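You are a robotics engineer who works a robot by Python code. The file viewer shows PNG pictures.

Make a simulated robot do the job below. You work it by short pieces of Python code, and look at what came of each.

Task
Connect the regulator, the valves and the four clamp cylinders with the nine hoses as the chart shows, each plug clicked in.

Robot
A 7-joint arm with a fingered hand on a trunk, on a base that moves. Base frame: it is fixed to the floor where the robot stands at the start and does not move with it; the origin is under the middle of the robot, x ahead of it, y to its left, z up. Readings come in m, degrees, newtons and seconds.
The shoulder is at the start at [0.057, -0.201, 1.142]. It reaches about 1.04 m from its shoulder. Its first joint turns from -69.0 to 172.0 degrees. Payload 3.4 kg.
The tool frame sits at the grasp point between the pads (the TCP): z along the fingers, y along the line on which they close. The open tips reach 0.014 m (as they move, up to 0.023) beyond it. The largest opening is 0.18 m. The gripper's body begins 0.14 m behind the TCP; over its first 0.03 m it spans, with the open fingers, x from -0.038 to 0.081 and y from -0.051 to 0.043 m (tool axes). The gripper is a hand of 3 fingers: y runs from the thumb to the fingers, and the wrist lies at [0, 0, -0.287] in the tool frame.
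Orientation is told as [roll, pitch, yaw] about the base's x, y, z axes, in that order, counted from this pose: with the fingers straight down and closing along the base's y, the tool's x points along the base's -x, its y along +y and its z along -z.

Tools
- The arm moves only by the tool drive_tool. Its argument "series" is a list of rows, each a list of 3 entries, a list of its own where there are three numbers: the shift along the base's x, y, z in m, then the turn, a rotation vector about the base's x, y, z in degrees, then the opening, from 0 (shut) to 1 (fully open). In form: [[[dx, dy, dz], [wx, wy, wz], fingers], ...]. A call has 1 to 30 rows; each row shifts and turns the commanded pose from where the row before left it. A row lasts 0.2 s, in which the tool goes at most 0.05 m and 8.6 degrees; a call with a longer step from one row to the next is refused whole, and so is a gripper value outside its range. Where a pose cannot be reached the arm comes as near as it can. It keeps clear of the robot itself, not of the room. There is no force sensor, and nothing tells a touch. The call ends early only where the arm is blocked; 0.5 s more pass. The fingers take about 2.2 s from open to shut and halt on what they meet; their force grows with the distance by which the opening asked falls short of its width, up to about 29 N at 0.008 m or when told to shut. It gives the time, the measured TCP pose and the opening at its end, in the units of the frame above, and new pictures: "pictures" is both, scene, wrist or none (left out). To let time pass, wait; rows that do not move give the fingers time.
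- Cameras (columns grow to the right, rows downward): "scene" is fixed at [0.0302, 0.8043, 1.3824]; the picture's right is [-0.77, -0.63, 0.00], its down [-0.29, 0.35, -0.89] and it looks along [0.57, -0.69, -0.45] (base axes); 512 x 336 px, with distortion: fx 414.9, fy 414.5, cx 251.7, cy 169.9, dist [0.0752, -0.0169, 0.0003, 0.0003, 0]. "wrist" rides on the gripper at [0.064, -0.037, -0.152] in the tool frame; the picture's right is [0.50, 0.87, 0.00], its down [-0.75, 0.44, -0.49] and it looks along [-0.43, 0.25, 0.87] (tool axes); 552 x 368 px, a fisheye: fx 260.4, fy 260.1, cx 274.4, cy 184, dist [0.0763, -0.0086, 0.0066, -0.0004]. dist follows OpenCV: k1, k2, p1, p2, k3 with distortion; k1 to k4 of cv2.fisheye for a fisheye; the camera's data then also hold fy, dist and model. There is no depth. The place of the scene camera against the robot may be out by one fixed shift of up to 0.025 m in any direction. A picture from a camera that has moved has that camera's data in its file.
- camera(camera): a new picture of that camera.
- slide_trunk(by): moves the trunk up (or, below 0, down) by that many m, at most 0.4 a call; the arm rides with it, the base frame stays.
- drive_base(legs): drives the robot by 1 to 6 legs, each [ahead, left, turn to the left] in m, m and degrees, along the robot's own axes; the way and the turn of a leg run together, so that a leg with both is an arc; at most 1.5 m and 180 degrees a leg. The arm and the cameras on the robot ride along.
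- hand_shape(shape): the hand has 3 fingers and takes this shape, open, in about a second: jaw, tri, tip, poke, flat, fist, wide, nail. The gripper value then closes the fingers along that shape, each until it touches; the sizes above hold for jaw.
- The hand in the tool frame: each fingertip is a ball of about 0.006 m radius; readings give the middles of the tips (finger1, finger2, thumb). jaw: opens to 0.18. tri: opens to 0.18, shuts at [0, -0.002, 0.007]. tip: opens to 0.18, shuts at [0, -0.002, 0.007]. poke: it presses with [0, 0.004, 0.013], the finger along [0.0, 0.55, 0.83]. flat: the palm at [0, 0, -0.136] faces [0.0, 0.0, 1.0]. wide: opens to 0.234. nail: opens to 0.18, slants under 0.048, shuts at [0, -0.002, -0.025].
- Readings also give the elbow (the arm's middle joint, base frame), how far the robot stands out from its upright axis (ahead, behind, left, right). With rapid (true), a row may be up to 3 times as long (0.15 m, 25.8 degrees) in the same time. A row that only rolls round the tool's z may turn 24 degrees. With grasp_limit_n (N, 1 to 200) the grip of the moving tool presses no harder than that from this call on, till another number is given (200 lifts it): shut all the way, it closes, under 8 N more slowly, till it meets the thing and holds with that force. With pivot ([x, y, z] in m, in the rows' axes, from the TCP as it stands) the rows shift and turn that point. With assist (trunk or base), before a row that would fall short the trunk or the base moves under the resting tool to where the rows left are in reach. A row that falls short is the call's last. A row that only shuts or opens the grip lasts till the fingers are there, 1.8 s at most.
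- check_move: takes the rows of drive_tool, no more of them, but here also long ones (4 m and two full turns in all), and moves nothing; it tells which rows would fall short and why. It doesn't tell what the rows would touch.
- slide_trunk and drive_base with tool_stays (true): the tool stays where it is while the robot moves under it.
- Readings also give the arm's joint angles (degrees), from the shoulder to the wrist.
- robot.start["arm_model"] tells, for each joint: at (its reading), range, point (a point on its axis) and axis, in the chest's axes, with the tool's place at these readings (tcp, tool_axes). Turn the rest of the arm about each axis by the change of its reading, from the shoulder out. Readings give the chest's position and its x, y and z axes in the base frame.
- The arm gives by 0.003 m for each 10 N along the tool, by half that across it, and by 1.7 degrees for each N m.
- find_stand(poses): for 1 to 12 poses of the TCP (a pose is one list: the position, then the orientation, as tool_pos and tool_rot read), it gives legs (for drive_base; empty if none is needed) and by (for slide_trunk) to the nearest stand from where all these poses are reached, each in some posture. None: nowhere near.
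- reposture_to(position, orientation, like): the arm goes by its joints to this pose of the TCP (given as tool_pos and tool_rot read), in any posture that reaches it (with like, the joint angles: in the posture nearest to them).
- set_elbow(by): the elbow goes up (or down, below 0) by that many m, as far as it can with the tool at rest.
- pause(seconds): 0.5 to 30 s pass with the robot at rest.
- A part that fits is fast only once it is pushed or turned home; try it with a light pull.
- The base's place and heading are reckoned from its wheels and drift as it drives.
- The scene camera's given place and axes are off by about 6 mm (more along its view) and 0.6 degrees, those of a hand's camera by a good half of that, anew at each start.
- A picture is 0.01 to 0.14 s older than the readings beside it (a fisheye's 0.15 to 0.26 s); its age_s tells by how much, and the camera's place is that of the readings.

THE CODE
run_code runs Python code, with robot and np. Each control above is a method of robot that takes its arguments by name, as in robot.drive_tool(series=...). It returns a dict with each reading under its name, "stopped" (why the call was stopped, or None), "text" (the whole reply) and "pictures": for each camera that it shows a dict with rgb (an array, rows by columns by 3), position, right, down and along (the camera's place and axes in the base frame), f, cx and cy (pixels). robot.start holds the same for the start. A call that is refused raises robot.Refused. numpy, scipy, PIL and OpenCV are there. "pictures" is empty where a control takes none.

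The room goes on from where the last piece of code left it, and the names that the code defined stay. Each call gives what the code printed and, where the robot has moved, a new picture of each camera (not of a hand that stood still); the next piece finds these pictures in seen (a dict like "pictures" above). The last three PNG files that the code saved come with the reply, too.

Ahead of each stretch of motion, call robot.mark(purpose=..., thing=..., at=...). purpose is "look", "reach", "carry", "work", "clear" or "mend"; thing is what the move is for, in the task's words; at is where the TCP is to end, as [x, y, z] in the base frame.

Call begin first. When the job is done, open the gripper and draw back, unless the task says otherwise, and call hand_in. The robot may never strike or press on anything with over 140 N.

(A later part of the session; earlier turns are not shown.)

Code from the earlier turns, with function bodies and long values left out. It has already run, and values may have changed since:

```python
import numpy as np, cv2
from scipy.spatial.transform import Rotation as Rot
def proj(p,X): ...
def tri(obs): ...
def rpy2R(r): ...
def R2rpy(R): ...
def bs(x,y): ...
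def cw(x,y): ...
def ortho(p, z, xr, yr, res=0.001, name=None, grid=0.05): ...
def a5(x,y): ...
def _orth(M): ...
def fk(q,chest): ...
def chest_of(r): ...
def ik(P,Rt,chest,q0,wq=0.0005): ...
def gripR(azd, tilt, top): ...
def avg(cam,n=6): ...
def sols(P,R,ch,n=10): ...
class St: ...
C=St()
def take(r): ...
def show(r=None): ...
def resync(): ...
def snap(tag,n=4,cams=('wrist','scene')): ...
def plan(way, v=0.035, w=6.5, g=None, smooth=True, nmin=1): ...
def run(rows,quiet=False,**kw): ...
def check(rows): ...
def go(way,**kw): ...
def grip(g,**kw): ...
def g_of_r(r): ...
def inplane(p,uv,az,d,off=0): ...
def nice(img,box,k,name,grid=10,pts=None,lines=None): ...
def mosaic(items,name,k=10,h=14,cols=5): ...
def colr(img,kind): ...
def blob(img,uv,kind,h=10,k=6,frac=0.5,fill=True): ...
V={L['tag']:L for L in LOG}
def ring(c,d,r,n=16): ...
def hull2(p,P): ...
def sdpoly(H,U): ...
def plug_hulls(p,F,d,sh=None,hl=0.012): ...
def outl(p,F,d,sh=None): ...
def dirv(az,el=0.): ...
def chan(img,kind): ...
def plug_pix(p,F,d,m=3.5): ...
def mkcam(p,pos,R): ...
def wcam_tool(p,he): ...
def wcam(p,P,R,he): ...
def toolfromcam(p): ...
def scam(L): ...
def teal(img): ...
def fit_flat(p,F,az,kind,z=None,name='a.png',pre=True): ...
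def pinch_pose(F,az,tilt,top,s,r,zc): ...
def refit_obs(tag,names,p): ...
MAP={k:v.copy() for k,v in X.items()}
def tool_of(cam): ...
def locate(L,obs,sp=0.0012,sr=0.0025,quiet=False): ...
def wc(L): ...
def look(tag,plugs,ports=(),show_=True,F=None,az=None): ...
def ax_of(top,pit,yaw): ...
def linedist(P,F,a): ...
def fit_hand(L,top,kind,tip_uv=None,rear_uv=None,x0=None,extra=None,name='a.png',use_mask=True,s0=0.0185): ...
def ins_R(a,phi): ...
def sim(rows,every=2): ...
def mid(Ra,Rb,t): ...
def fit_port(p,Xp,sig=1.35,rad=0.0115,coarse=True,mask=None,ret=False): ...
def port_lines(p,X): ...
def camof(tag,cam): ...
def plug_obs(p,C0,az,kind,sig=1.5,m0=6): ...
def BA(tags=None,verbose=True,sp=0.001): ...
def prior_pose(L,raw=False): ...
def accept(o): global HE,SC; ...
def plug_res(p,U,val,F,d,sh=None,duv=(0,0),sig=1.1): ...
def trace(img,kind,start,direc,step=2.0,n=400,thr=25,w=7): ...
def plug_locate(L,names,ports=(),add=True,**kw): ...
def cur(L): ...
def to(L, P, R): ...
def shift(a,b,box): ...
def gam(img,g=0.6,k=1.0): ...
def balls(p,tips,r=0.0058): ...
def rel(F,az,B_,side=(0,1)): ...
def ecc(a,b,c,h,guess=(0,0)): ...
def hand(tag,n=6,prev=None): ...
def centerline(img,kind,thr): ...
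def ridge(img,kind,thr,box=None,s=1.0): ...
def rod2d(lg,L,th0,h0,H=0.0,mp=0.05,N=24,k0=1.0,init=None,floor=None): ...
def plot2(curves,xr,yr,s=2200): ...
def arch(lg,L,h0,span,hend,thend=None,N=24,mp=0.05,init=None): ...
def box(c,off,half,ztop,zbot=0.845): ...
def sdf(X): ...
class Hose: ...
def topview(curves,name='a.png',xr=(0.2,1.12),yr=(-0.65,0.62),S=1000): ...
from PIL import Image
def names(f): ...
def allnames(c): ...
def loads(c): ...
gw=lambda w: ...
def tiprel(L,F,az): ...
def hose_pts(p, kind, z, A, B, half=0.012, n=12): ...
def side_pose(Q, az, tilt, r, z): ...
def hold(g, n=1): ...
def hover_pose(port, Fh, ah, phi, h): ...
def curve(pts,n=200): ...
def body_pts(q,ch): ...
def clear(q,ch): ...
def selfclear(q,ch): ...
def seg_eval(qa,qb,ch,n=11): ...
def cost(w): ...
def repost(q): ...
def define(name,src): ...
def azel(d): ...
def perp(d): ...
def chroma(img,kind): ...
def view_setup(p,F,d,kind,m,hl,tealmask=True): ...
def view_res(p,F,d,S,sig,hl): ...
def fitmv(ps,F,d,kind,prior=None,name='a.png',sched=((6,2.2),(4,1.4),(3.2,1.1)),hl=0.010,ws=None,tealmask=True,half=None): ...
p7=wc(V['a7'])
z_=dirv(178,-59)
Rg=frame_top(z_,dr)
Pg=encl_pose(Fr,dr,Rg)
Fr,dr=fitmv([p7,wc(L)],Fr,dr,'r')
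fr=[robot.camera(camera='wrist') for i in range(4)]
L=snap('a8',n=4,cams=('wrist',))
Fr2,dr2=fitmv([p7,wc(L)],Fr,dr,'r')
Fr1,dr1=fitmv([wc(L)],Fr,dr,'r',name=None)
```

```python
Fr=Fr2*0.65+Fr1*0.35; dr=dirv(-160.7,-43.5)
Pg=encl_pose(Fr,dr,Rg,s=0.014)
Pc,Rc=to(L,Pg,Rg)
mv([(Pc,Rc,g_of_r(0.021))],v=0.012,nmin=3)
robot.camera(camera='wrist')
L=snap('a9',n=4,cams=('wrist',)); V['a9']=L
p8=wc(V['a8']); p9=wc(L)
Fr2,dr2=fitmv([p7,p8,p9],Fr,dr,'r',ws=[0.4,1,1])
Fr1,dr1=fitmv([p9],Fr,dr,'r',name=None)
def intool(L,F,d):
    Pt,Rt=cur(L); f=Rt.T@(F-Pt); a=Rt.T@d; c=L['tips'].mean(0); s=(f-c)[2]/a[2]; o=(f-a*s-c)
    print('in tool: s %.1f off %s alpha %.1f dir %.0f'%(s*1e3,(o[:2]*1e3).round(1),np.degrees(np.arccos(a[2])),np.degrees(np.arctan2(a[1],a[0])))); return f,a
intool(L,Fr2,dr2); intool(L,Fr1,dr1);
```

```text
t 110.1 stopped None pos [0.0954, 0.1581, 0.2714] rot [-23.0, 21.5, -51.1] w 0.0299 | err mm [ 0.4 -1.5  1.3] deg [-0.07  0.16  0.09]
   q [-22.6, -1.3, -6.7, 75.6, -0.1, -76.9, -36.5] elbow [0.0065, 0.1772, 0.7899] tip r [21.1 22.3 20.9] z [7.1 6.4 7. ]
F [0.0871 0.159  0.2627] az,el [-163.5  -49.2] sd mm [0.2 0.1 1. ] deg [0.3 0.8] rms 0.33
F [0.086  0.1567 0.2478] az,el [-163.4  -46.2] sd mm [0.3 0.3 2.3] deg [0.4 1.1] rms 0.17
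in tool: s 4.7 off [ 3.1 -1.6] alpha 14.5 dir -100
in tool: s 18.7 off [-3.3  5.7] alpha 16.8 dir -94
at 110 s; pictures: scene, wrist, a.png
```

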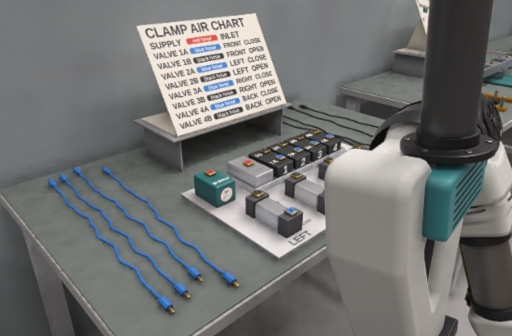

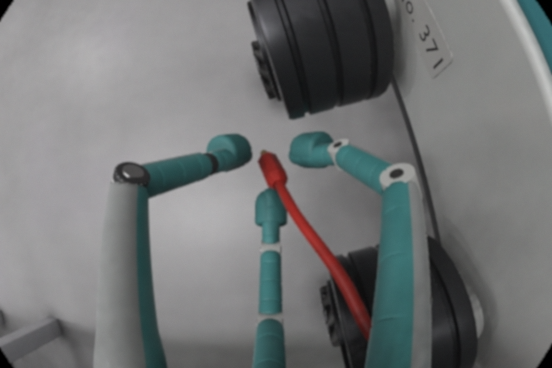

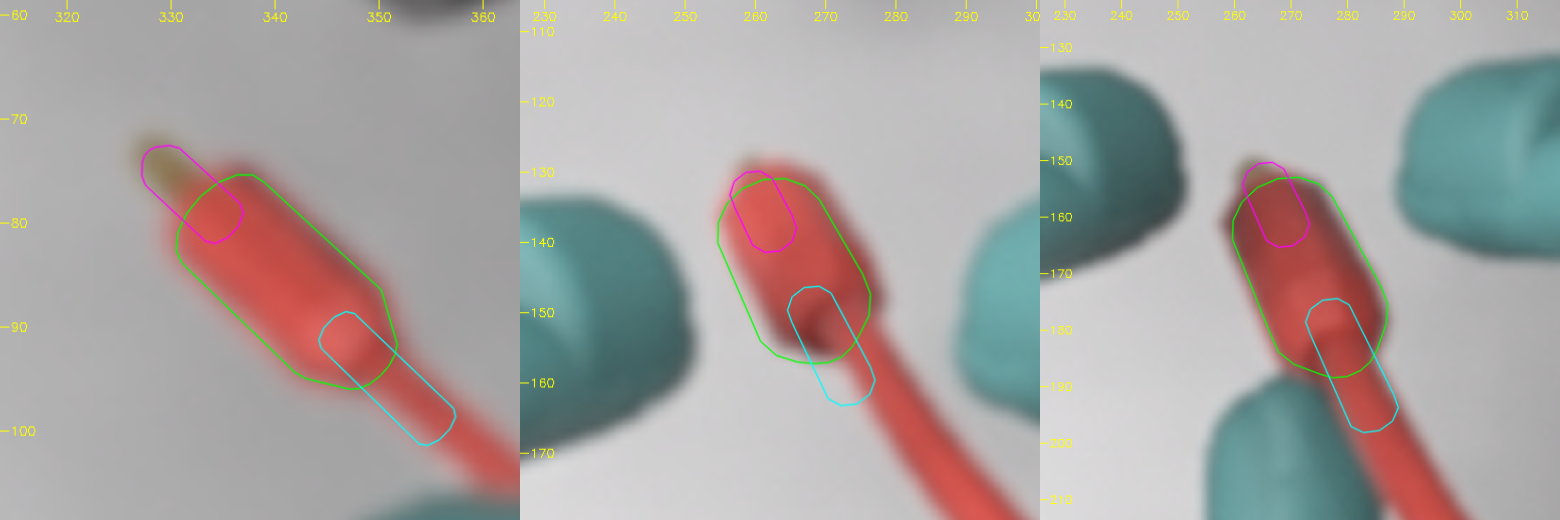

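```python
run(hold(gw(0.022),1)+hold(gw(0.016),2)+hold(gw(0.010),4),grasp_limit_n=3)
robot.camera(camera='wrist')
L=snap('b0',n=4,cams=('wrist',)); V['b0']=L; print(C.tips*1e3)
define('inhand','''
def inhand(L,kind,f0,a0,D=0.0113,name='a.png',scene=False,wD=1.0,tips=None):
    # plug's front f and axis a in the tool frame; three tips at distance D from the axis
    Pt,Rt=cur(L); T=Pt+(L['tips'] if tips is None else tips)@Rt.T
    def pr(F,d):
        w=T-F; dist=np.linalg.norm(w-np.outer(w@d,d),axis=1)
        return np.r_[(dist-dist.mean())/0.0006*wD,(dist.mean()-D)/0.001]
    ps=[wc(L)]+([scam(L)] if scene else [])
    F,d=fitmv(ps,Pt+Rt@f0,Rt@a0,kind,prior=pr,name=name,ws=[1,0.7],sched=((5,1.8),(3.5,1.1)))
    w=T-F; print('tips s',(-w@d*1e3).round(1),'dist',(np.linalg.norm(w-np.outer(w@d,d),axis=1)*1e3).round(1))
    f,a=Rt.T@(F-Pt),Rt.T@d
    print('f',(f*1e3).round(1),'alpha %.1f dir %.0f'%(np.degrees(np.arccos(a[2])),np.degrees(np.arctan2(a[1],a[0]))))
    return f,a
''')
a0=ax_of('th',16,0)
fh,ah=inhand(L,'r',np.array([0,0,0.007])+a0*0.012,a0)
```

```text
t 112.2 stopped None pos [0.0954, 0.1582, 0.2715] rot [-23.0, 21.5, -51.1] w 0.0166 | err mm [ 0.4 -1.4  1.3] deg [-0.07  0.16  0.09]
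   q [-22.6, -1.3, -6.7, 75.6, -0.1, -76.9, -36.5] elbow [0.0057, 0.1784, 0.7908] tip r [12.1 12.7 12.6] z [5.7 6.  5.9]
[[ 10.7   5.6   5.7]
 [-11.    6.4   6. ]
 [ -0.5 -12.6   5.9]]
F [0.091  0.1584 0.2608] az,el [-164.4  -55.4] sd mm [0.2 0.1 1. ] deg [0.4 1. ] rms 0.22
tips s [7.2 5.  3.3] dist [12.2 11.6 13.4]
f [-1.2  0.2 11.1] alpha 10.1 dir -122
at 112 s; pictures: scene, wrist, a.png
```

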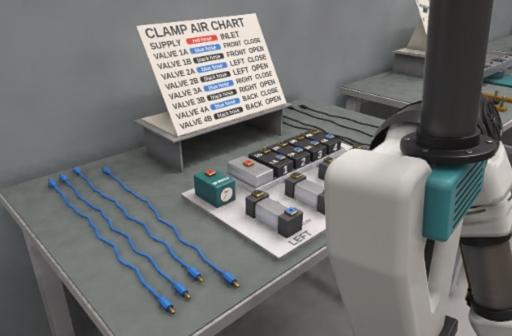

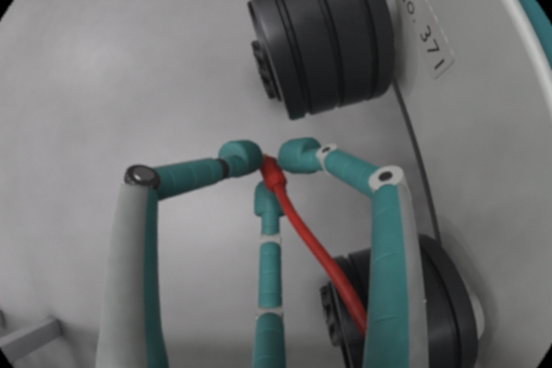

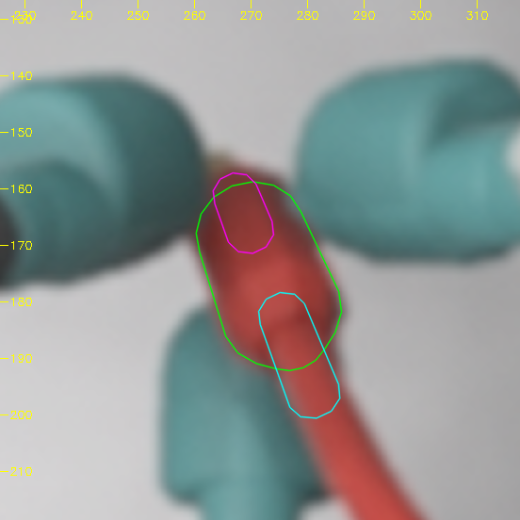

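```python
L=snap('b0',n=10,cams=('wrist',)); V['b0']=L
p=wc(L); Pt,Rt=cur(L); cen=L['tips'].mean(0)
ims=[nice(gam(p['rgb'],0.7,1.2),(248,142,298,212),9,None,10)]
for s_,al in ((6,16),(9,16),(12,16)):
    a0=ax_of('th',al,0); f0=cen+a0*s_*1e-3
    ims.append(nice(gam(p['rgb'],0.7,1.2),(248,142,298,212),9,None,10,lines=outl(p,Pt+Rt@f0,Rt@a0)))
Image.fromarray(np.hstack(ims)).save('a.png')
print(proj(p,Pt+L['tips']@Rt.T), proj(p,Pt+Rt@cen))
```

```text
[[285.51040095 160.69439855]
 [270.60242677 185.44301886]
 [253.70107755 161.5093389 ]] [[269.92582255 169.46890308]]
at 112 s; pictures: a.png
```

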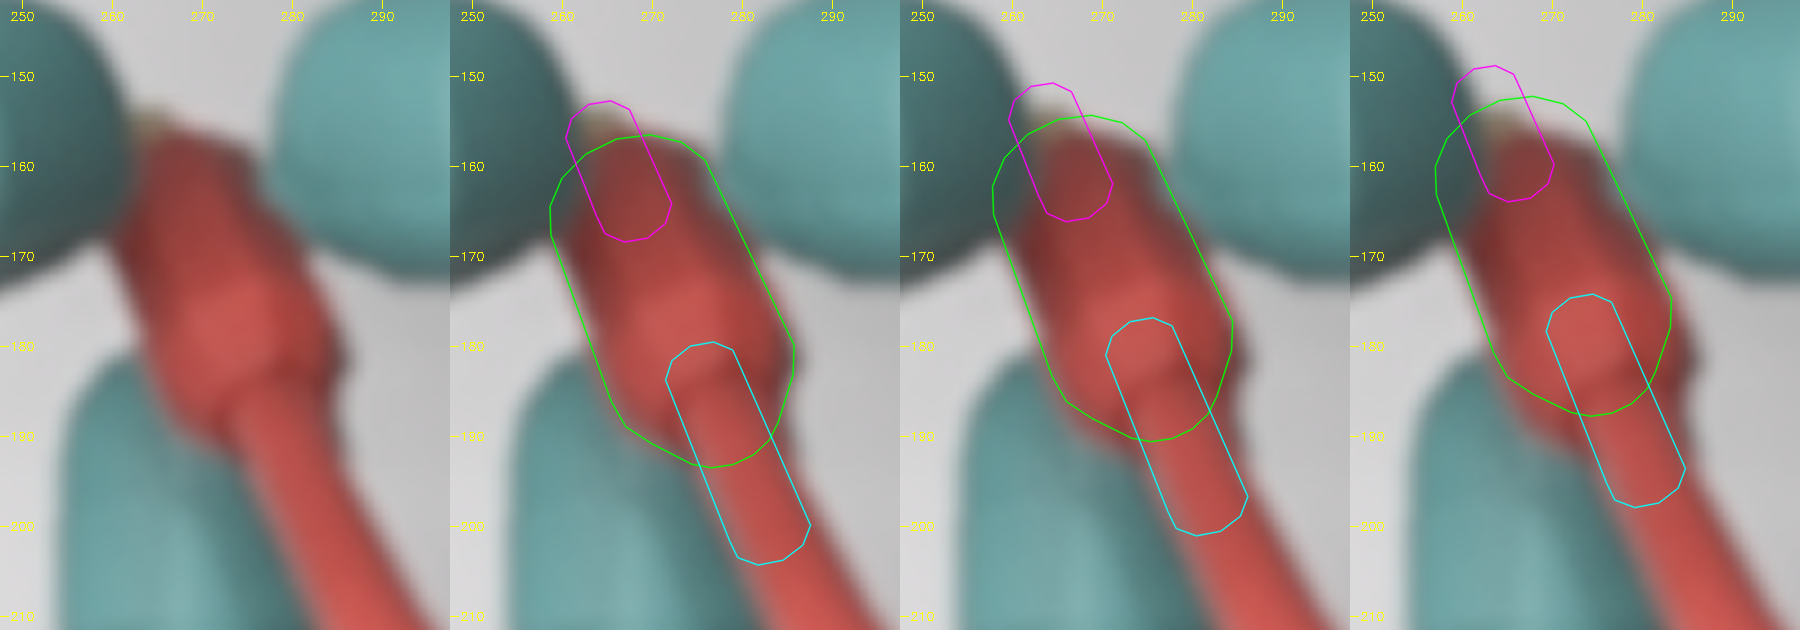

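```python
dw=C.cR@ax_of('th',16,0)
rows=hold(gw(0.020),2)+[[(-dw*0.0026).tolist(),[0,0,0],gw(0.020)] for i in range(3)]+hold(gw(0.020),1)+hold(gw(0.014),2)+hold(0.0,5)
run(rows,grasp_limit_n=18)
robot.camera(camera='wrist')
L=snap('b1',n=6,cams=('wrist',)); V['b1']=L; print(C.tips*1e3)
p=wc(L); Pt,Rt=cur(L); cen=L['tips'].mean(0)
ims=[nice(gam(p['rgb'],0.7,1.2),(248,137,298,207),9,None,10)]
for s_,al in ((13,10),(13,16),(16,16)):
    a0=ax_of('th',al,0); f0=cen+a0*s_*1e-3
    ims.append(nice(gam(p['rgb'],0.7,1.2),(248,137,298,207),9,None,10,lines=outl(p,Pt+Rt@f0,Rt@a0)))
Image.fromarray(np.hstack(ims)).save('a.png')
```

```text
t 115.3 stopped None pos [0.1005, 0.1612, 0.2767] rot [-23.0, 21.5, -51.1] w 0.0151 | err mm [0.3 0.3 0.9] deg [-0.07  0.16  0.09]
   q [-22.7, -1.4, -6.7, 76.8, -0.2, -78.1, -36.5] elbow [0.0054, 0.1798, 0.7909] tip r [11.9 10.2  9.9] z [6.4 5.4 5.9]
[[10.1  6.3  6.4]
 [-9.   4.9  5.4]
 [-0.3 -9.9  5.9]]
at 115 s; pictures: scene, wrist, a.png
```

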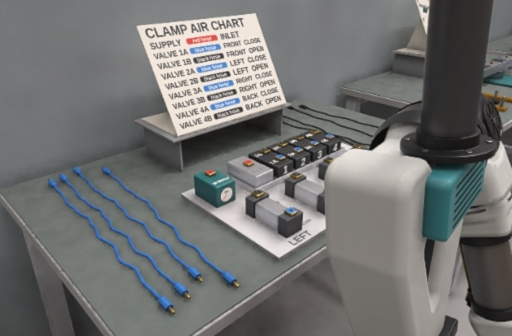

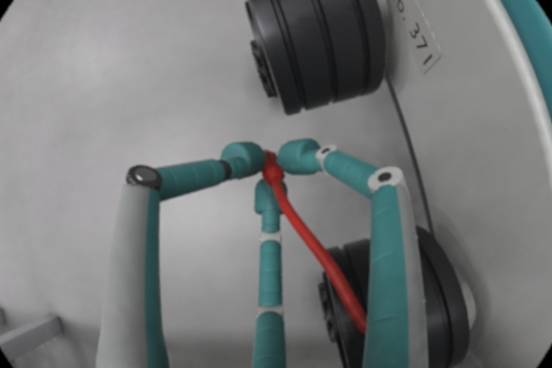

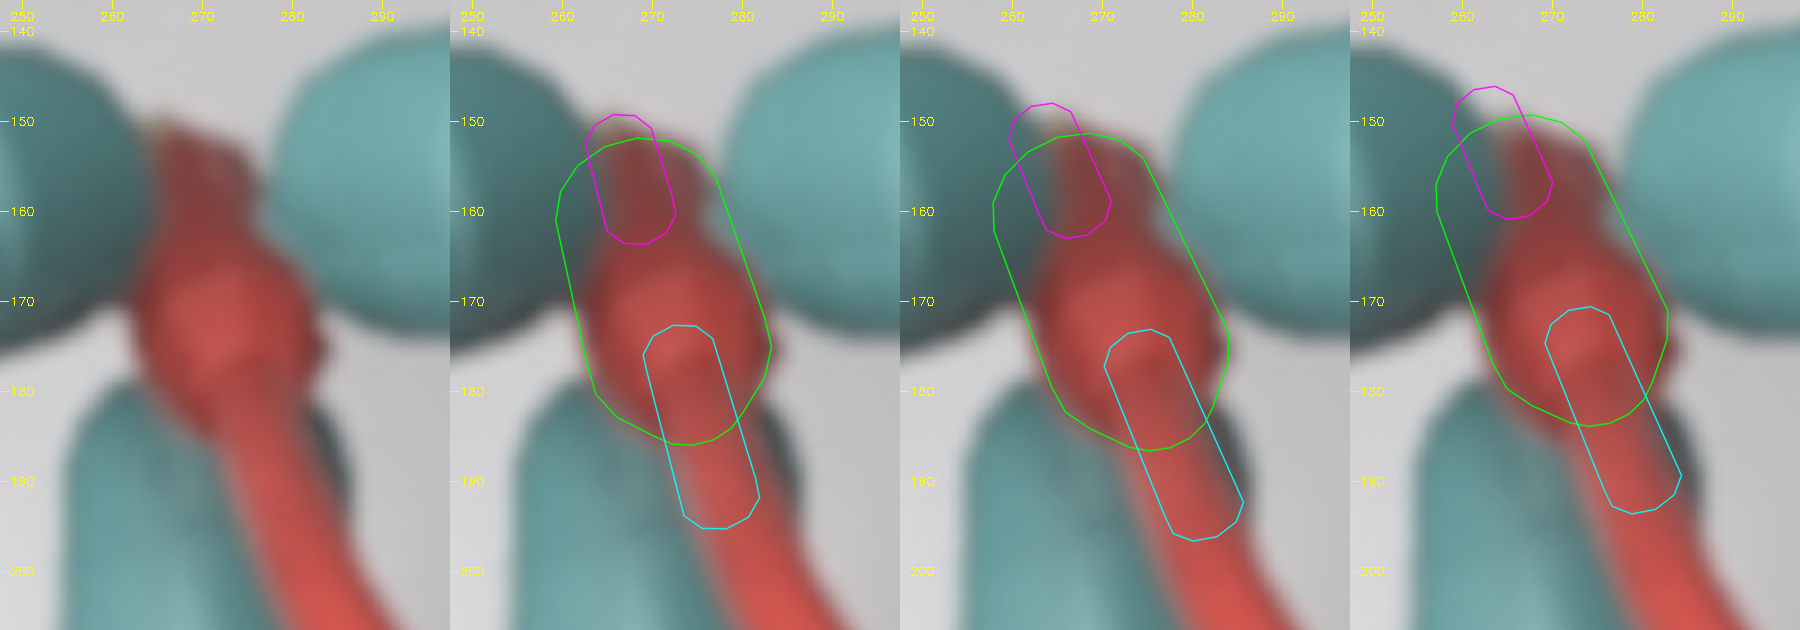

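```python
Rn=gripR(-125,22,'th')
way=[(C.cp+np.array([0.0,-0.025,0.06]),mid(C.cR,Rn,0.4)),(np.array([0.11,0.07,0.47]),Rn)]
sim(plan(way,v=0.025),every=3)
mv(way,v=0.025)
robot.camera(camera='wrist')
L=snap('b2',n=1,cams=('wrist',)); V['b2']=L; print(C.tips*1e3)
nice(gam(L['wrist']['rgb'],0.8,1.1),(0,0,552,368),2,'a.png',50);
```

```text
0 [0.1   0.155 0.289] [-25.  -1.  -7.  80.  -2. -79. -36.] 0.0 0.0 elb [-0.01  0.18  0.8 ] wr [0.24 0.16 0.54]
3 [0.101 0.128 0.352] [-36.  -0. -10.  97. -12. -79. -35.] 0.0 0.0 elb [-0.07  0.17  0.84] wr [0.21 0.17 0.61]
6 [0.106 0.096 0.417] [-44.   2. -11. 111. -18. -81. -36.] 0.0 0.0 elb [-0.11  0.16  0.88] wr [0.19 0.16 0.68]
9 [0.11 0.07 0.47] [-51.   4. -11. 120. -23. -80. -37.] 0.0 0.0 elb [-0.14  0.15  0.91] wr [0.17 0.16 0.74]
t 117.9 stopped None pos [0.1114, 0.069, 0.4704] rot [-22.1, -0.1, -34.9] w 0.015 | err mm [ 1.4 -1.   0.4] deg [-0.14 -0.02  0.1 ]
   q [-51.1, 3.4, -11.0, 120.5, -23.5, -80.0, -37.1] elbow [-0.1433, 0.1498, 0.9114] tip r [13.9  9.9  8.5] z [7.3 6.7 5.1]
[[12.1  6.8  7.3]
 [-8.7  4.7  6.7]
 [ 0.2 -8.5  5.1]]
at 118 s; pictures: scene, wrist, a.png
```

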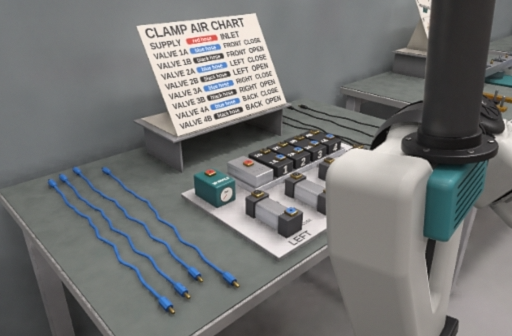

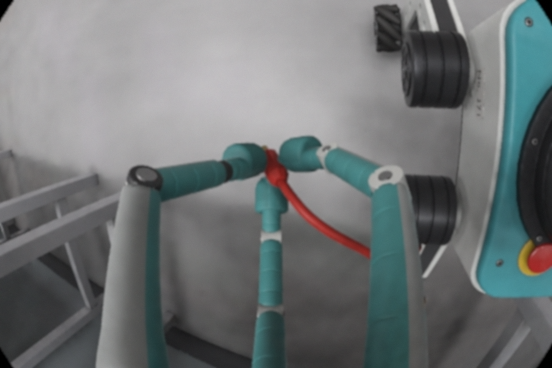

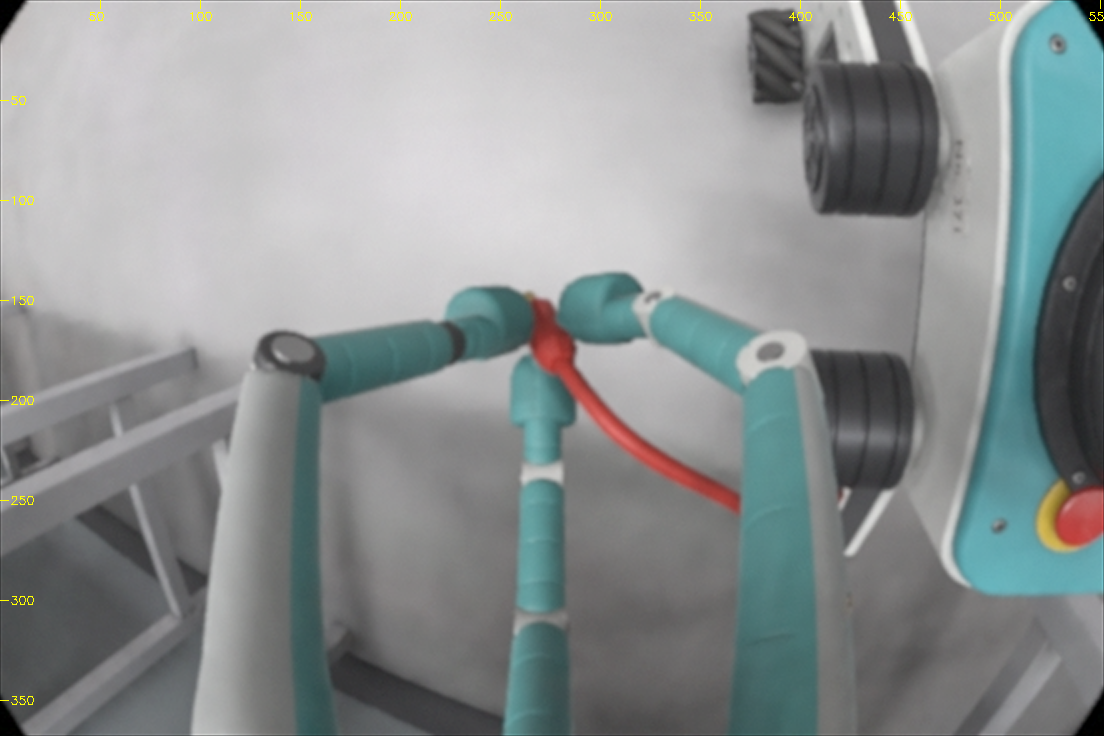

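```python
Rn=gripR(-115,40,'th')
way=[(np.array([0.125,-0.03,0.60]),Rn)]
sim(plan(way,v=0.025),every=3)
mv(way,v=0.025)
robot.camera(camera='wrist')
L=snap('b3',n=1,cams=('wrist',)); V['b3']=L; print(C.tips*1e3)
nice(gam(L['wrist']['rgb'],0.8,1.1),(0,0,552,368),2,'a.png',50);
```

```text
0 [0.111 0.061 0.481] [-51.   4. -11. 122. -24. -82. -38.] 0.0 0.0 elb [-0.14  0.14  0.91] wr [0.17 0.16 0.74]
3 [0.117 0.02  0.535] [-51.   6. -11. 127. -29. -91. -42.] 0.0 0.0 elb [-0.14  0.13  0.91] wr [0.19 0.15 0.78]
6 [ 0.124 -0.021  0.589] [ -51.    9.  -10.  132.  -33. -100.  -47.] 0.0 0.0 elb [-0.14  0.11  0.92] wr [0.2  0.14 0.81]
7 [ 0.125 -0.03   0.6  ] [ -52.   10.  -10.  133.  -34. -101.  -49.] 0.0 0.0 elb [-0.14  0.1   0.92] wr [0.2  0.14 0.82]
t 124.0 stopped None pos [0.1251, -0.0321, 0.5982] rot [-40.0, 0.0, -25.1] w 0.0146 | err mm [ 0.1 -2.1 -1.8] deg [-0.   0.  -0.1]
   q [-51.9, 10.4, -9.9, 133.0, -33.5, -100.6, -48.0] elbow [-0.1396, 0.1026, 0.9199] tip r [11.7  9.6  9.7] z [5.9 5.8 5.8]
[[ 9.8  6.3  5.9]
 [-7.7  5.8  5.8]
 [ 0.  -9.7  5.8]]
at 124 s; pictures: scene, wrist, a.png
```

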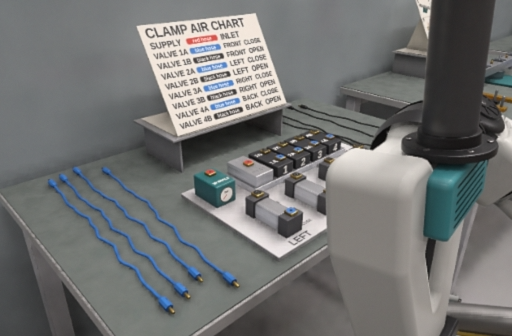

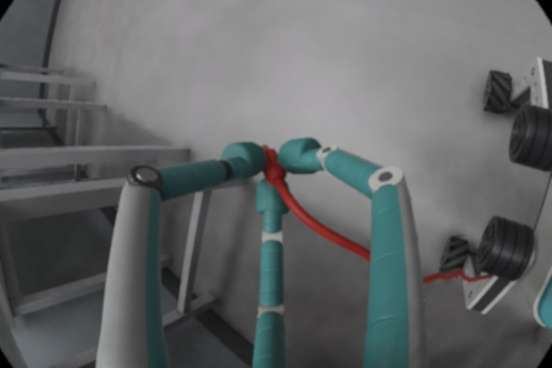

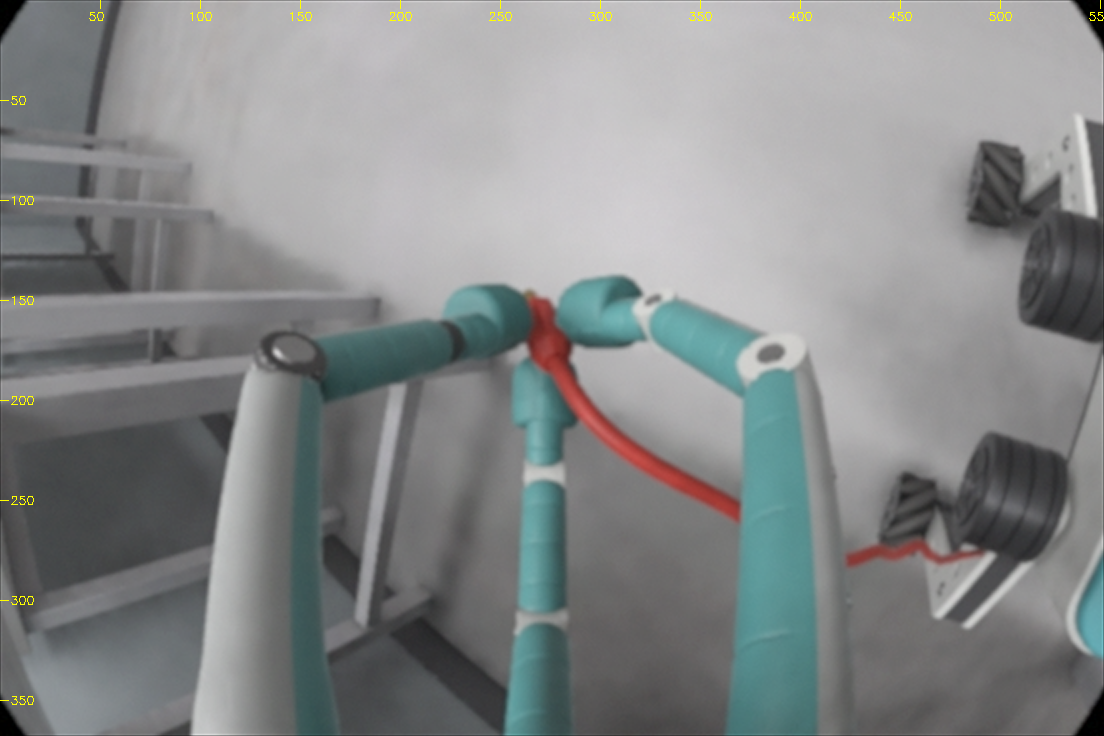

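```python
Rn=gripR(-112,50,'th')
way=[(np.array([0.115,-0.10,0.68]),Rn)]
sim(plan(way,v=0.025),every=3)
mv(way,v=0.02)
L=snap('b4',n=1,cams=('wrist',)); V['b4']=L; print(C.tips*1e3)
nice(gam(L['wrist']['rgb'],0.8,1.1),(0,0,552,368),2,'a.png',50);
```

```text
0 [ 0.124 -0.038  0.61 ] [ -52.   11.   -9.  134.  -34. -102.  -49.] 0.0 0.0 elb [-0.14  0.1   0.92] wr [0.2  0.13 0.83]
3 [ 0.118 -0.079  0.656] [ -55.   14.   -6.  138.  -36. -105.  -52.] 0.0 0.0 elb [-0.15  0.07  0.93] wr [0.2  0.11 0.85]
5 [ 0.115 -0.1    0.68 ] [ -56.   16.   -4.  139.  -36. -107.  -53.] 0.0 0.0 elb [-0.15  0.06  0.94] wr [0.2  0.1  0.86]
t 129.9 stopped None pos [0.1137, -0.1014, 0.6802] rot [-49.8, 0.0, -22.1] w 0.0144 | err mm [-1.3 -1.4  0.2] deg [ 0.19 -0.08 -0.1 ]
   q [-53.1, -2.2, 4.4, 138.4, -44.5, -95.6, -69.4] elbow [-0.1461, 0.1793, 0.9253] tip r [11.5  9.6  9.7] z [6.6 5.8 5.8]
[[ 9.6  6.3  6.6]
 [-7.7  5.8  5.8]
 [ 0.  -9.7  5.8]]
at 130 s; pictures: scene, wrist, a.png
```

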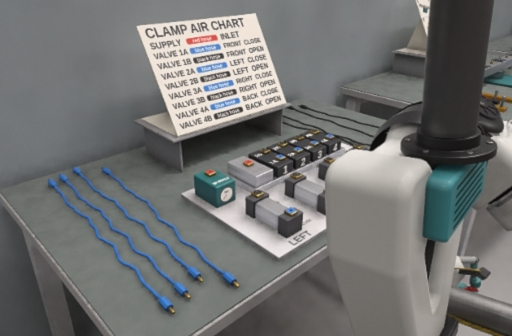

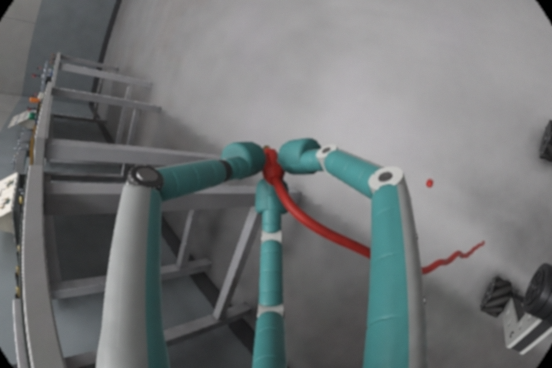

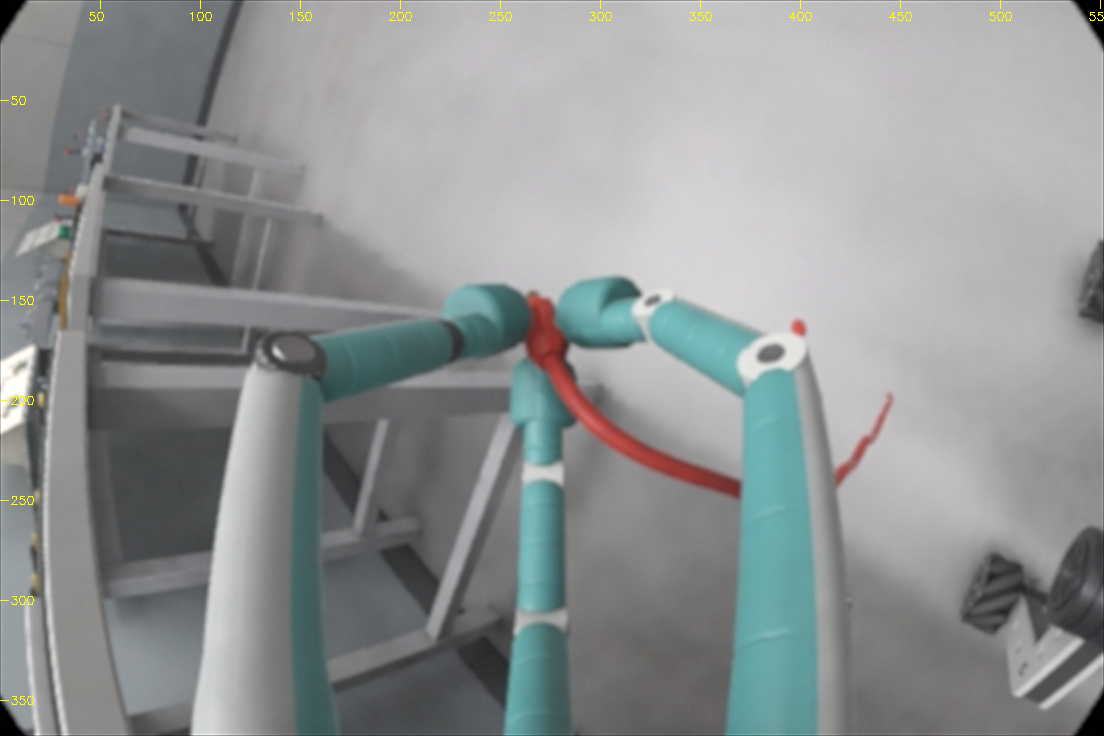

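```python
fr=[robot.camera(camera='wrist') for i in range(6)]
ims=[nice(gam(f_['pictures']['wrist']['rgb'],0.8,1.1),(370,120,520,290),4,None,20) for f_ in fr]
Image.fromarray(np.vstack([np.hstack(ims[:3]),np.hstack(ims[3:])])).save('a.png')
nice(gam(seen['wrist']['rgb'],0.8,1.1),(390,150,520,290),8,'b.png',20);
```

```text
at 134 s; pictures: a.png, b.png
```

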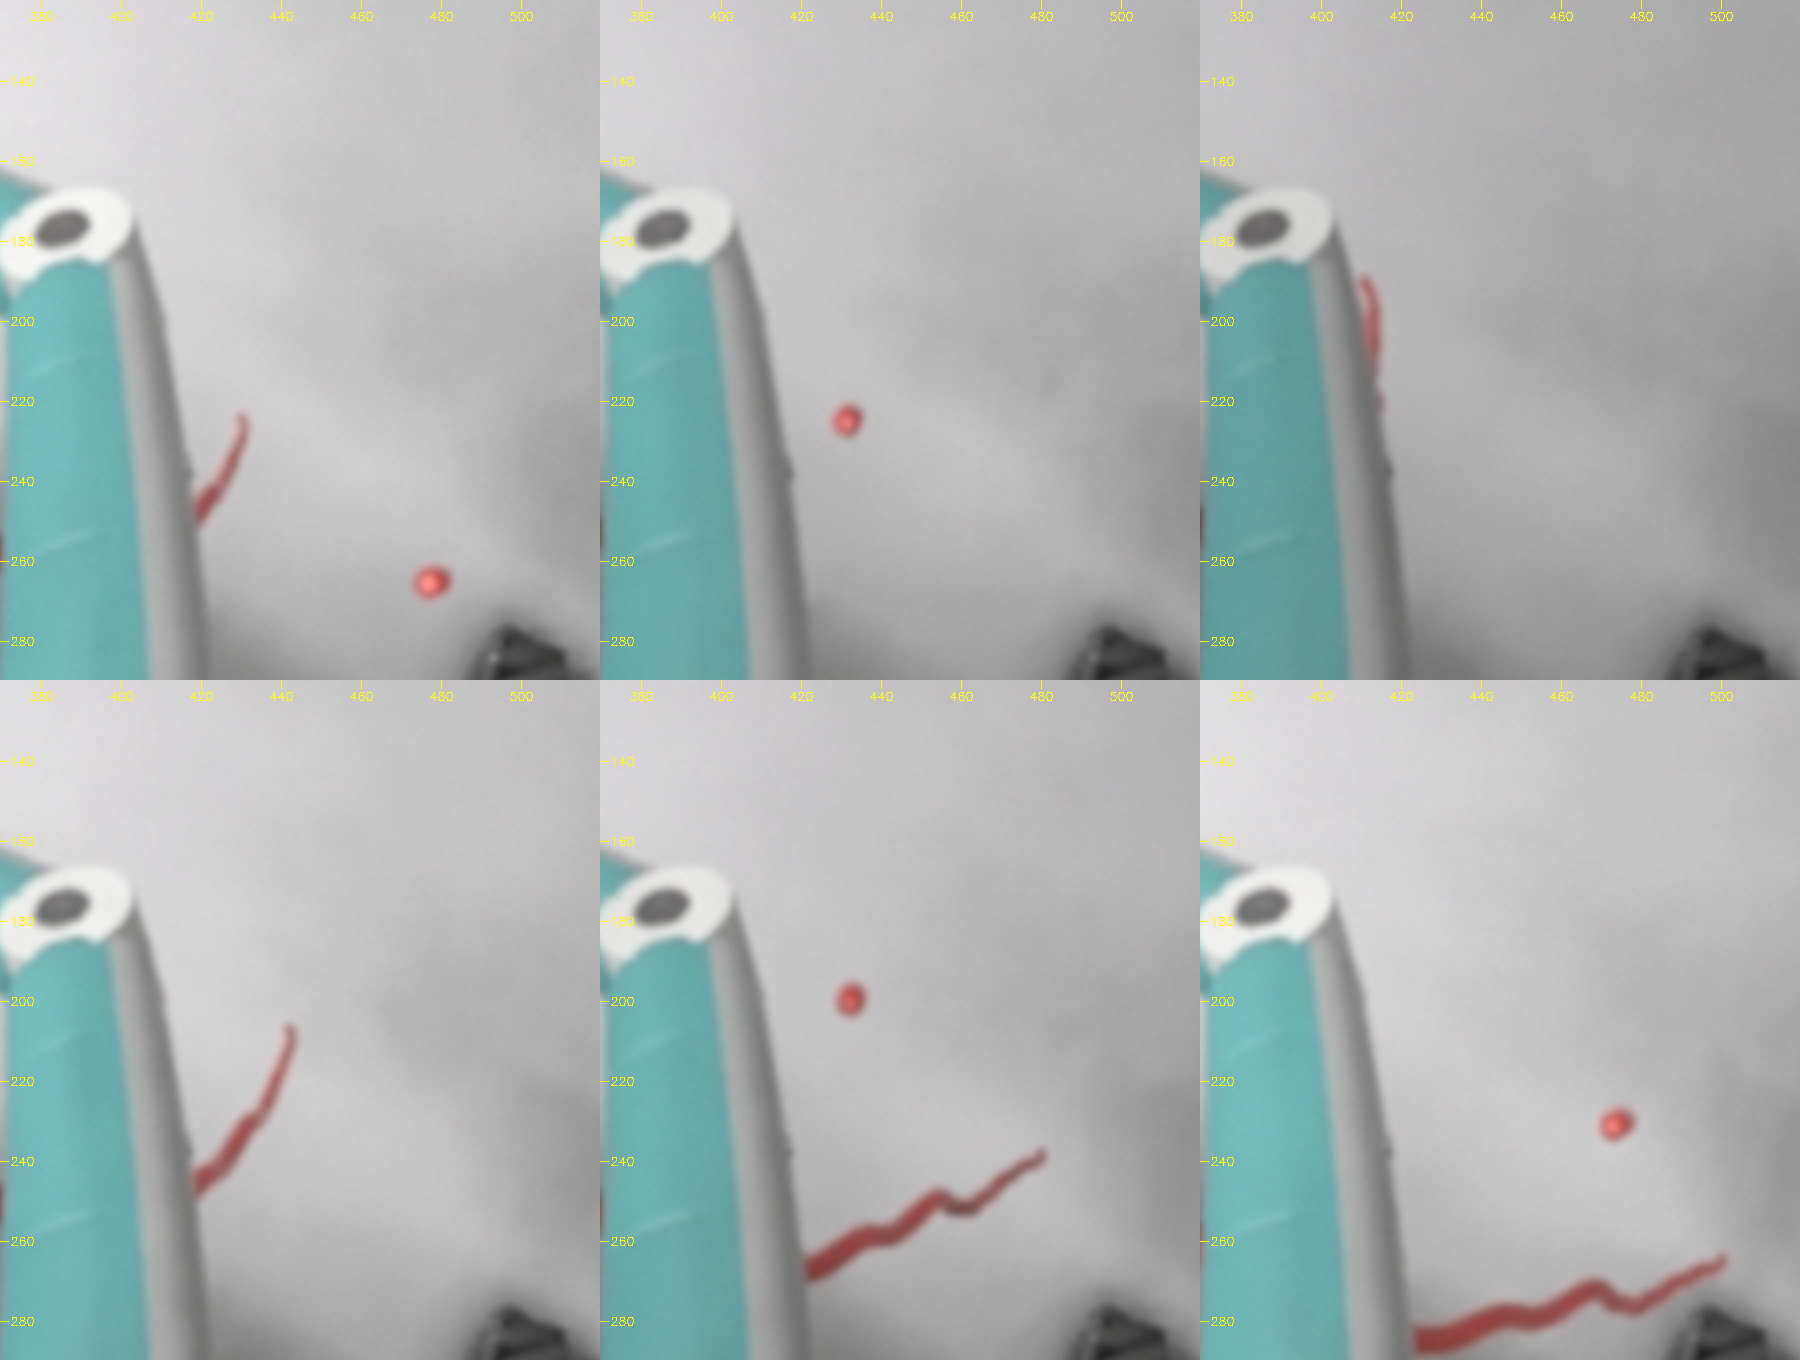

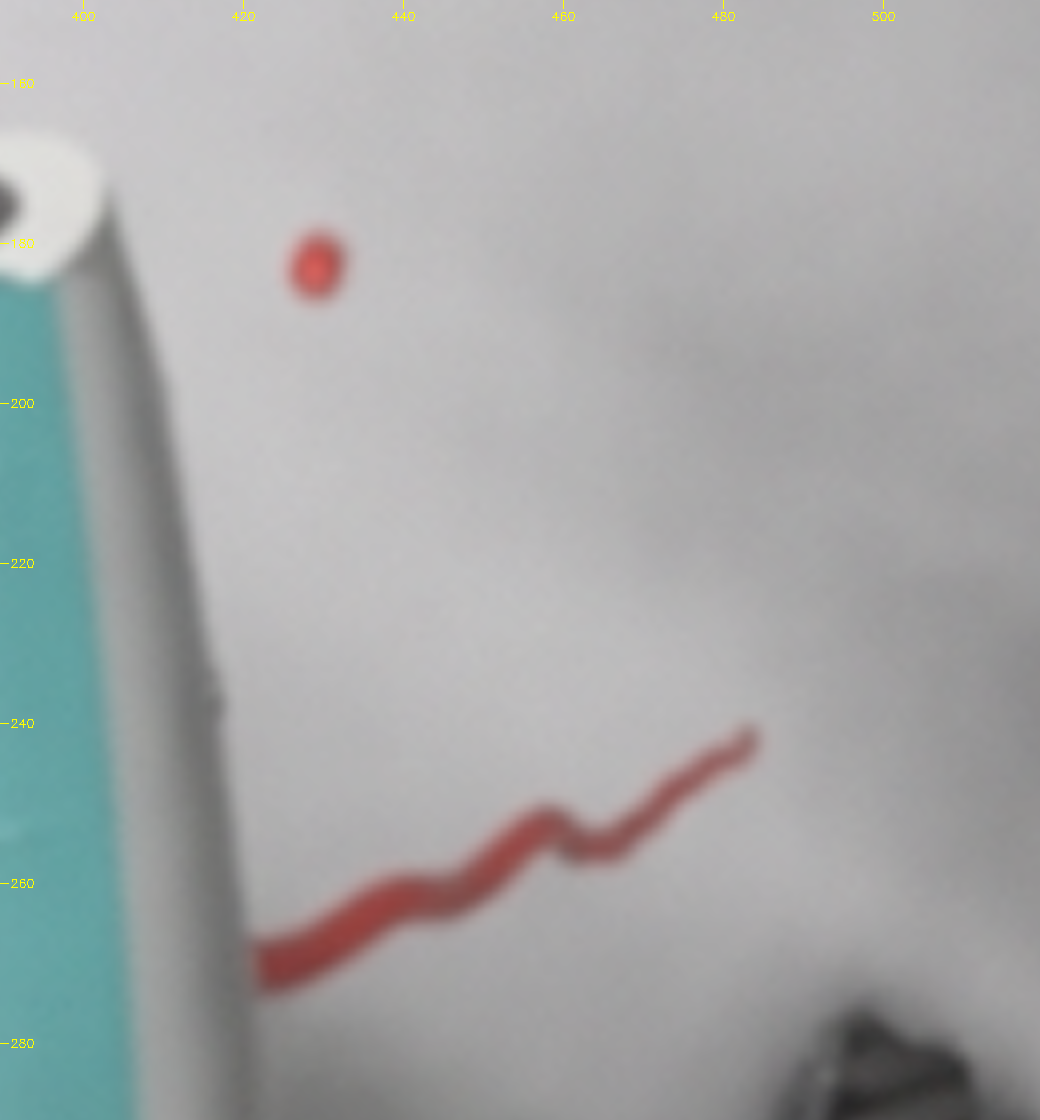

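```python
ah=ax_of('th',12,0); Fh=np.array([0,0,0.006])+ah*0.0135
def test(way,**kw):
    rows=plan(way,**kw); c=chest_of(C.r); q=C.q.copy(); P=C.cp.copy(); R=C.cR.copy(); worst=1;
    for i,(d_,w_,g_) in enumerate(rows):
        P=P+np.array(d_); R=Rot.from_rotvec(np.radians(w_)).as_matrix()@R
        qn,e1,e2=ik(P,R,c,q); dq=np.abs(qn-q).max(); q=qn; cl=clear(q,c)
        if i%4==0 or i==len(rows)-1: print(i,P.round(2),q.round(0),'e %.1f %.1f dq %.0f clear %.3f'%(e1,e2,dq,cl),np.array(fk(q,c)[2])[3].round(2))
    return rows
for ph in (-150,):
    Pe,Re=hover_pose(MAP['SUP'],Fh,ah,ph,0.03)
    way=[(np.array([0.11,-0.36,0.88]),gripR(-92,62,'th')),(np.array([0.22,-0.42,1.12]),gripR(-55,60,'th')),(np.array([0.45,-0.12,1.15]),gripR(0,35,'th')),(Pe+[-0.03,-0.03,0.07],mid(gripR(0,35,'th'),Re,0.85)),(Pe,Re)]
    rows=test(way,v=0.04,w=6); print(len(rows),ok(rows))
```

```text
0 [ 0.11 -0.12  0.69] [-54.  -0.   7. 140. -43. -96. -71.] e 0.0 0.0 dq 2 clear 0.098 [-0.15  0.16  0.92]
4 [ 0.11 -0.24  0.79] [ -41.  -13.   41.  144.  -31.  -76. -109.] e 5.3 0.7 dq 6 clear 0.117 [-0.1   0.23  0.87]
8 [ 0.12 -0.36  0.89] [-66.   8.  56. 143.  -7. -69. -97.] e 0.0 0.0 dq 7 clear 0.127 [-0.19  0.08  1.01]
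12 [ 0.18 -0.4   1.03] [ -66.   14.   90.  144.   39.  -63. -129.] e 0.0 0.0 dq 12 clear 0.178 [-0.18  0.04  1.03]
16 [ 0.25 -0.38  1.12] [ -66.   27.  114.  137.   75.  -73. -153.] e 0.0 0.0 dq 6 clear 0.247 [-0.15 -0.04  1.06]
20 [ 0.34 -0.26  1.14] [ -66.   41.  125.  140.   95.  -88. -156.] e 0.0 0.0 dq 5 clear 0.206 [-0.1  -0.11  1.08]
24 [ 0.44 -0.14  1.15] [ -66.   63.  129.  138.  110.  -99. -152.] e 0.0 0.0 dq 6 clear 0.217 [ 0.02 -0.19  1.11]
28 [ 0.52 -0.01  1.11] [ -66.   92.  121.  136.  111. -109. -138.] e 0.0 0.0 dq 8 clear 0.180 [ 0.2  -0.22  1.17]
32 [0.61 0.11 1.07] [ -66.  122.  105.  120.  111. -111. -134.] e 0.0 0.0 dq 7 clear 0.132 [ 0.38 -0.14  1.22]
36 [0.67 0.19 0.98] [ -66.  141.   87.  102.  111. -105. -146.] e 0.0 0.0 dq 4 clear 0.039 [ 0.47 -0.05  1.23]
37 (False, 'would fall short: row 5, 10, 11, 12, 13, 14, 15, 16, 17, 18, 19, 20, 21, 22, 23, 24, 25, 26, 27, 28, 29, 30 (row 5: joint 4 at its end (1 is at the shoulder); short by 0.021 m and 1.0 degrees; another posture of the arm reaches the last pose; with assist the robot looks for a place from which the rows are in reach)\nfingertips at the last pose, as now bent (base frame): [[0.541, 0.007, 1.094], [0.537, 0.025, 1.093], [0.554, 0.021, 1.098]]')
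at 137 s; pictures: scene, wrist
```

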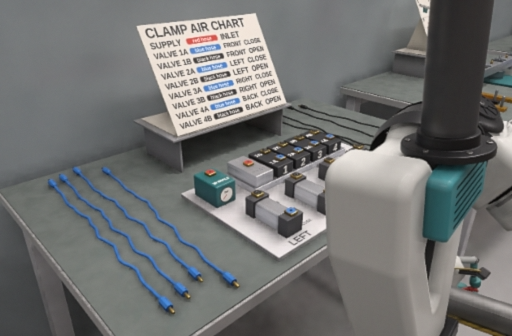

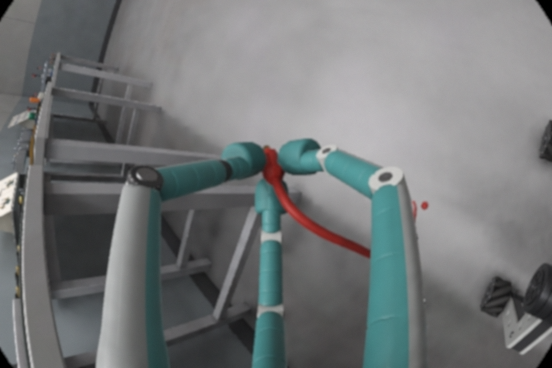

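```python
robot.mark(purpose='mend',thing='fallen red hose',at=[0.3,-0.2,1.25])
r_=robot.slide_trunk(by=0.2); take(r_); resync(); show(r_); print(r_['text'][-420:])
ch=chest_of(C.r)
def seg2(qa,qb,ch,n=9):
    e=seg_eval(qa,qb,ch,n); gs=np.array([fk(qa+(qb-qa)*t,ch)[1].T@np.array([0,0,-1.]) for t in np.linspace(0,1,n)])
    bad=np.maximum(0,np.abs(gs[:,0])-0.25-gs[:,1]*0.8).max()
    Ps=e[5]; over=np.clip((Ps[:,0]-0.30)/0.1,0,1)*np.clip((-0.15-Ps[:,1])/0.1,0,1)*np.clip(1.33-Ps[:,2],0,1)
    return e,bad,over.max(),gs
res=[]
for Pm,azm,tm in (([0.33,-0.28,1.25],-30,35),([0.33,-0.35,1.2],-50,45),([0.40,-0.2,1.25],-10,25)):
    for q0 in ([60,65,-40,110,100,-90,-120],[60,65,-40,110,-80,90,60],[30,60,0,110,-80,90,0]):
        q,e1,e2=ik(np.array(Pm),gripR(azm,tm,'th'),ch,np.array(q0,float),wq=0.002)
        e,bad,over,gs=seg2(C.q,q,ch)
        print(Pm,q.round(0),round(e1,1),np.round(e[:5],2),round(bad,2),round(over,2))
```

```text
t 140.6 stopped None pos [0.115, -0.101, 0.8775] rot [-50.0, -0.1, -22.0] w 0.0149 | err mm [0. 0. 0.] deg [0. 0. 0.]
   q [-51.6, -5.2, 6.0, 136.4, -47.0, -97.2, -76.3] elbow [-0.1471, 0.1979, 1.0811] tip r [11.5 10.8  9.7] z [6.6 6.1 5.8]
.0096, 0.0063, 0.0066], [-0.0088, 0.0062, 0.0061], [0.0, -0.0097, 0.0058]]
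joint angles: [-51.6, -5.2, 6.0, 136.4, -47.0, -97.2, -76.3]
elbow: [-0.1471, 0.1979, 1.0811]
trunk travel left (down, up): [-0.45, 0.092]
robot x, y, heading: [0.1109, 0.3701, 0.6]
stands out: [0.279, 0.335, 0.258, 0.49]
chest position: [0.1106, 0.3636, 1.3434]
chest axes: [[1.0, 0.0061, -0.0038], [-0.0061, 1.0, 0.003], [0.0039, -0.003, 1.0]]
[0.33, -0.28, 1.25] [  90.  140.  -65.  138.   91.  -76. -150.] 0.0 [ 0.45  0.01 -0.03  0.06  1.19] 0.0 0.05
[0.33, -0.28, 1.25] [ 92. 137. -66. 116. -86.  79.  10.] 0.0 [0.64 0.   0.02 0.02 1.63] 0.05 0.02
[0.33, -0.28, 1.25] [ -39.   53.  101.  116. -108.  115.    5.] 0.0 [0.21 0.   0.1  0.05 0.84] 0.0 0.12
[0.33, -0.35, 1.2] [  86.  142.  -85.  140.   57.  -62. -122.] 0.0 [ 0.5   0.   -0.03  0.04  1.23] 0.0 0.09
[0.33, -0.35, 1.2] [  81.  141.  -74.  120. -105.   57.   37.] 0.0 [0.68 0.   0.03 0.01 1.66] 0.13 0.04
[0.33, -0.35, 1.2] [ -13.   41.   89.  124. -139.  115.    0.] 0.0 [0.3  0.   0.09 0.03 0.99] 0.0 0.13
[0.4, -0.2, 1.25] [  83.  125.  -56.  134.  103.  -84. -157.] 0.0 [ 0.38  0.02 -0.02  0.05  1.05] 0.0 0.04
[0.4, -0.2, 1.25] [ 84. 123. -60. 113. -78.  86.   3.] 0.0 [0.54 0.   0.01 0.02 1.54] 0.08 0.04
[0.4, -0.2, 1.25] [-40.  65.  90. 112. -96. 115.   5.] 0.0 [0.17 0.   0.08 0.05 0.84] 0.0 0.19
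at 141 s; pictures: scene, wrist
```

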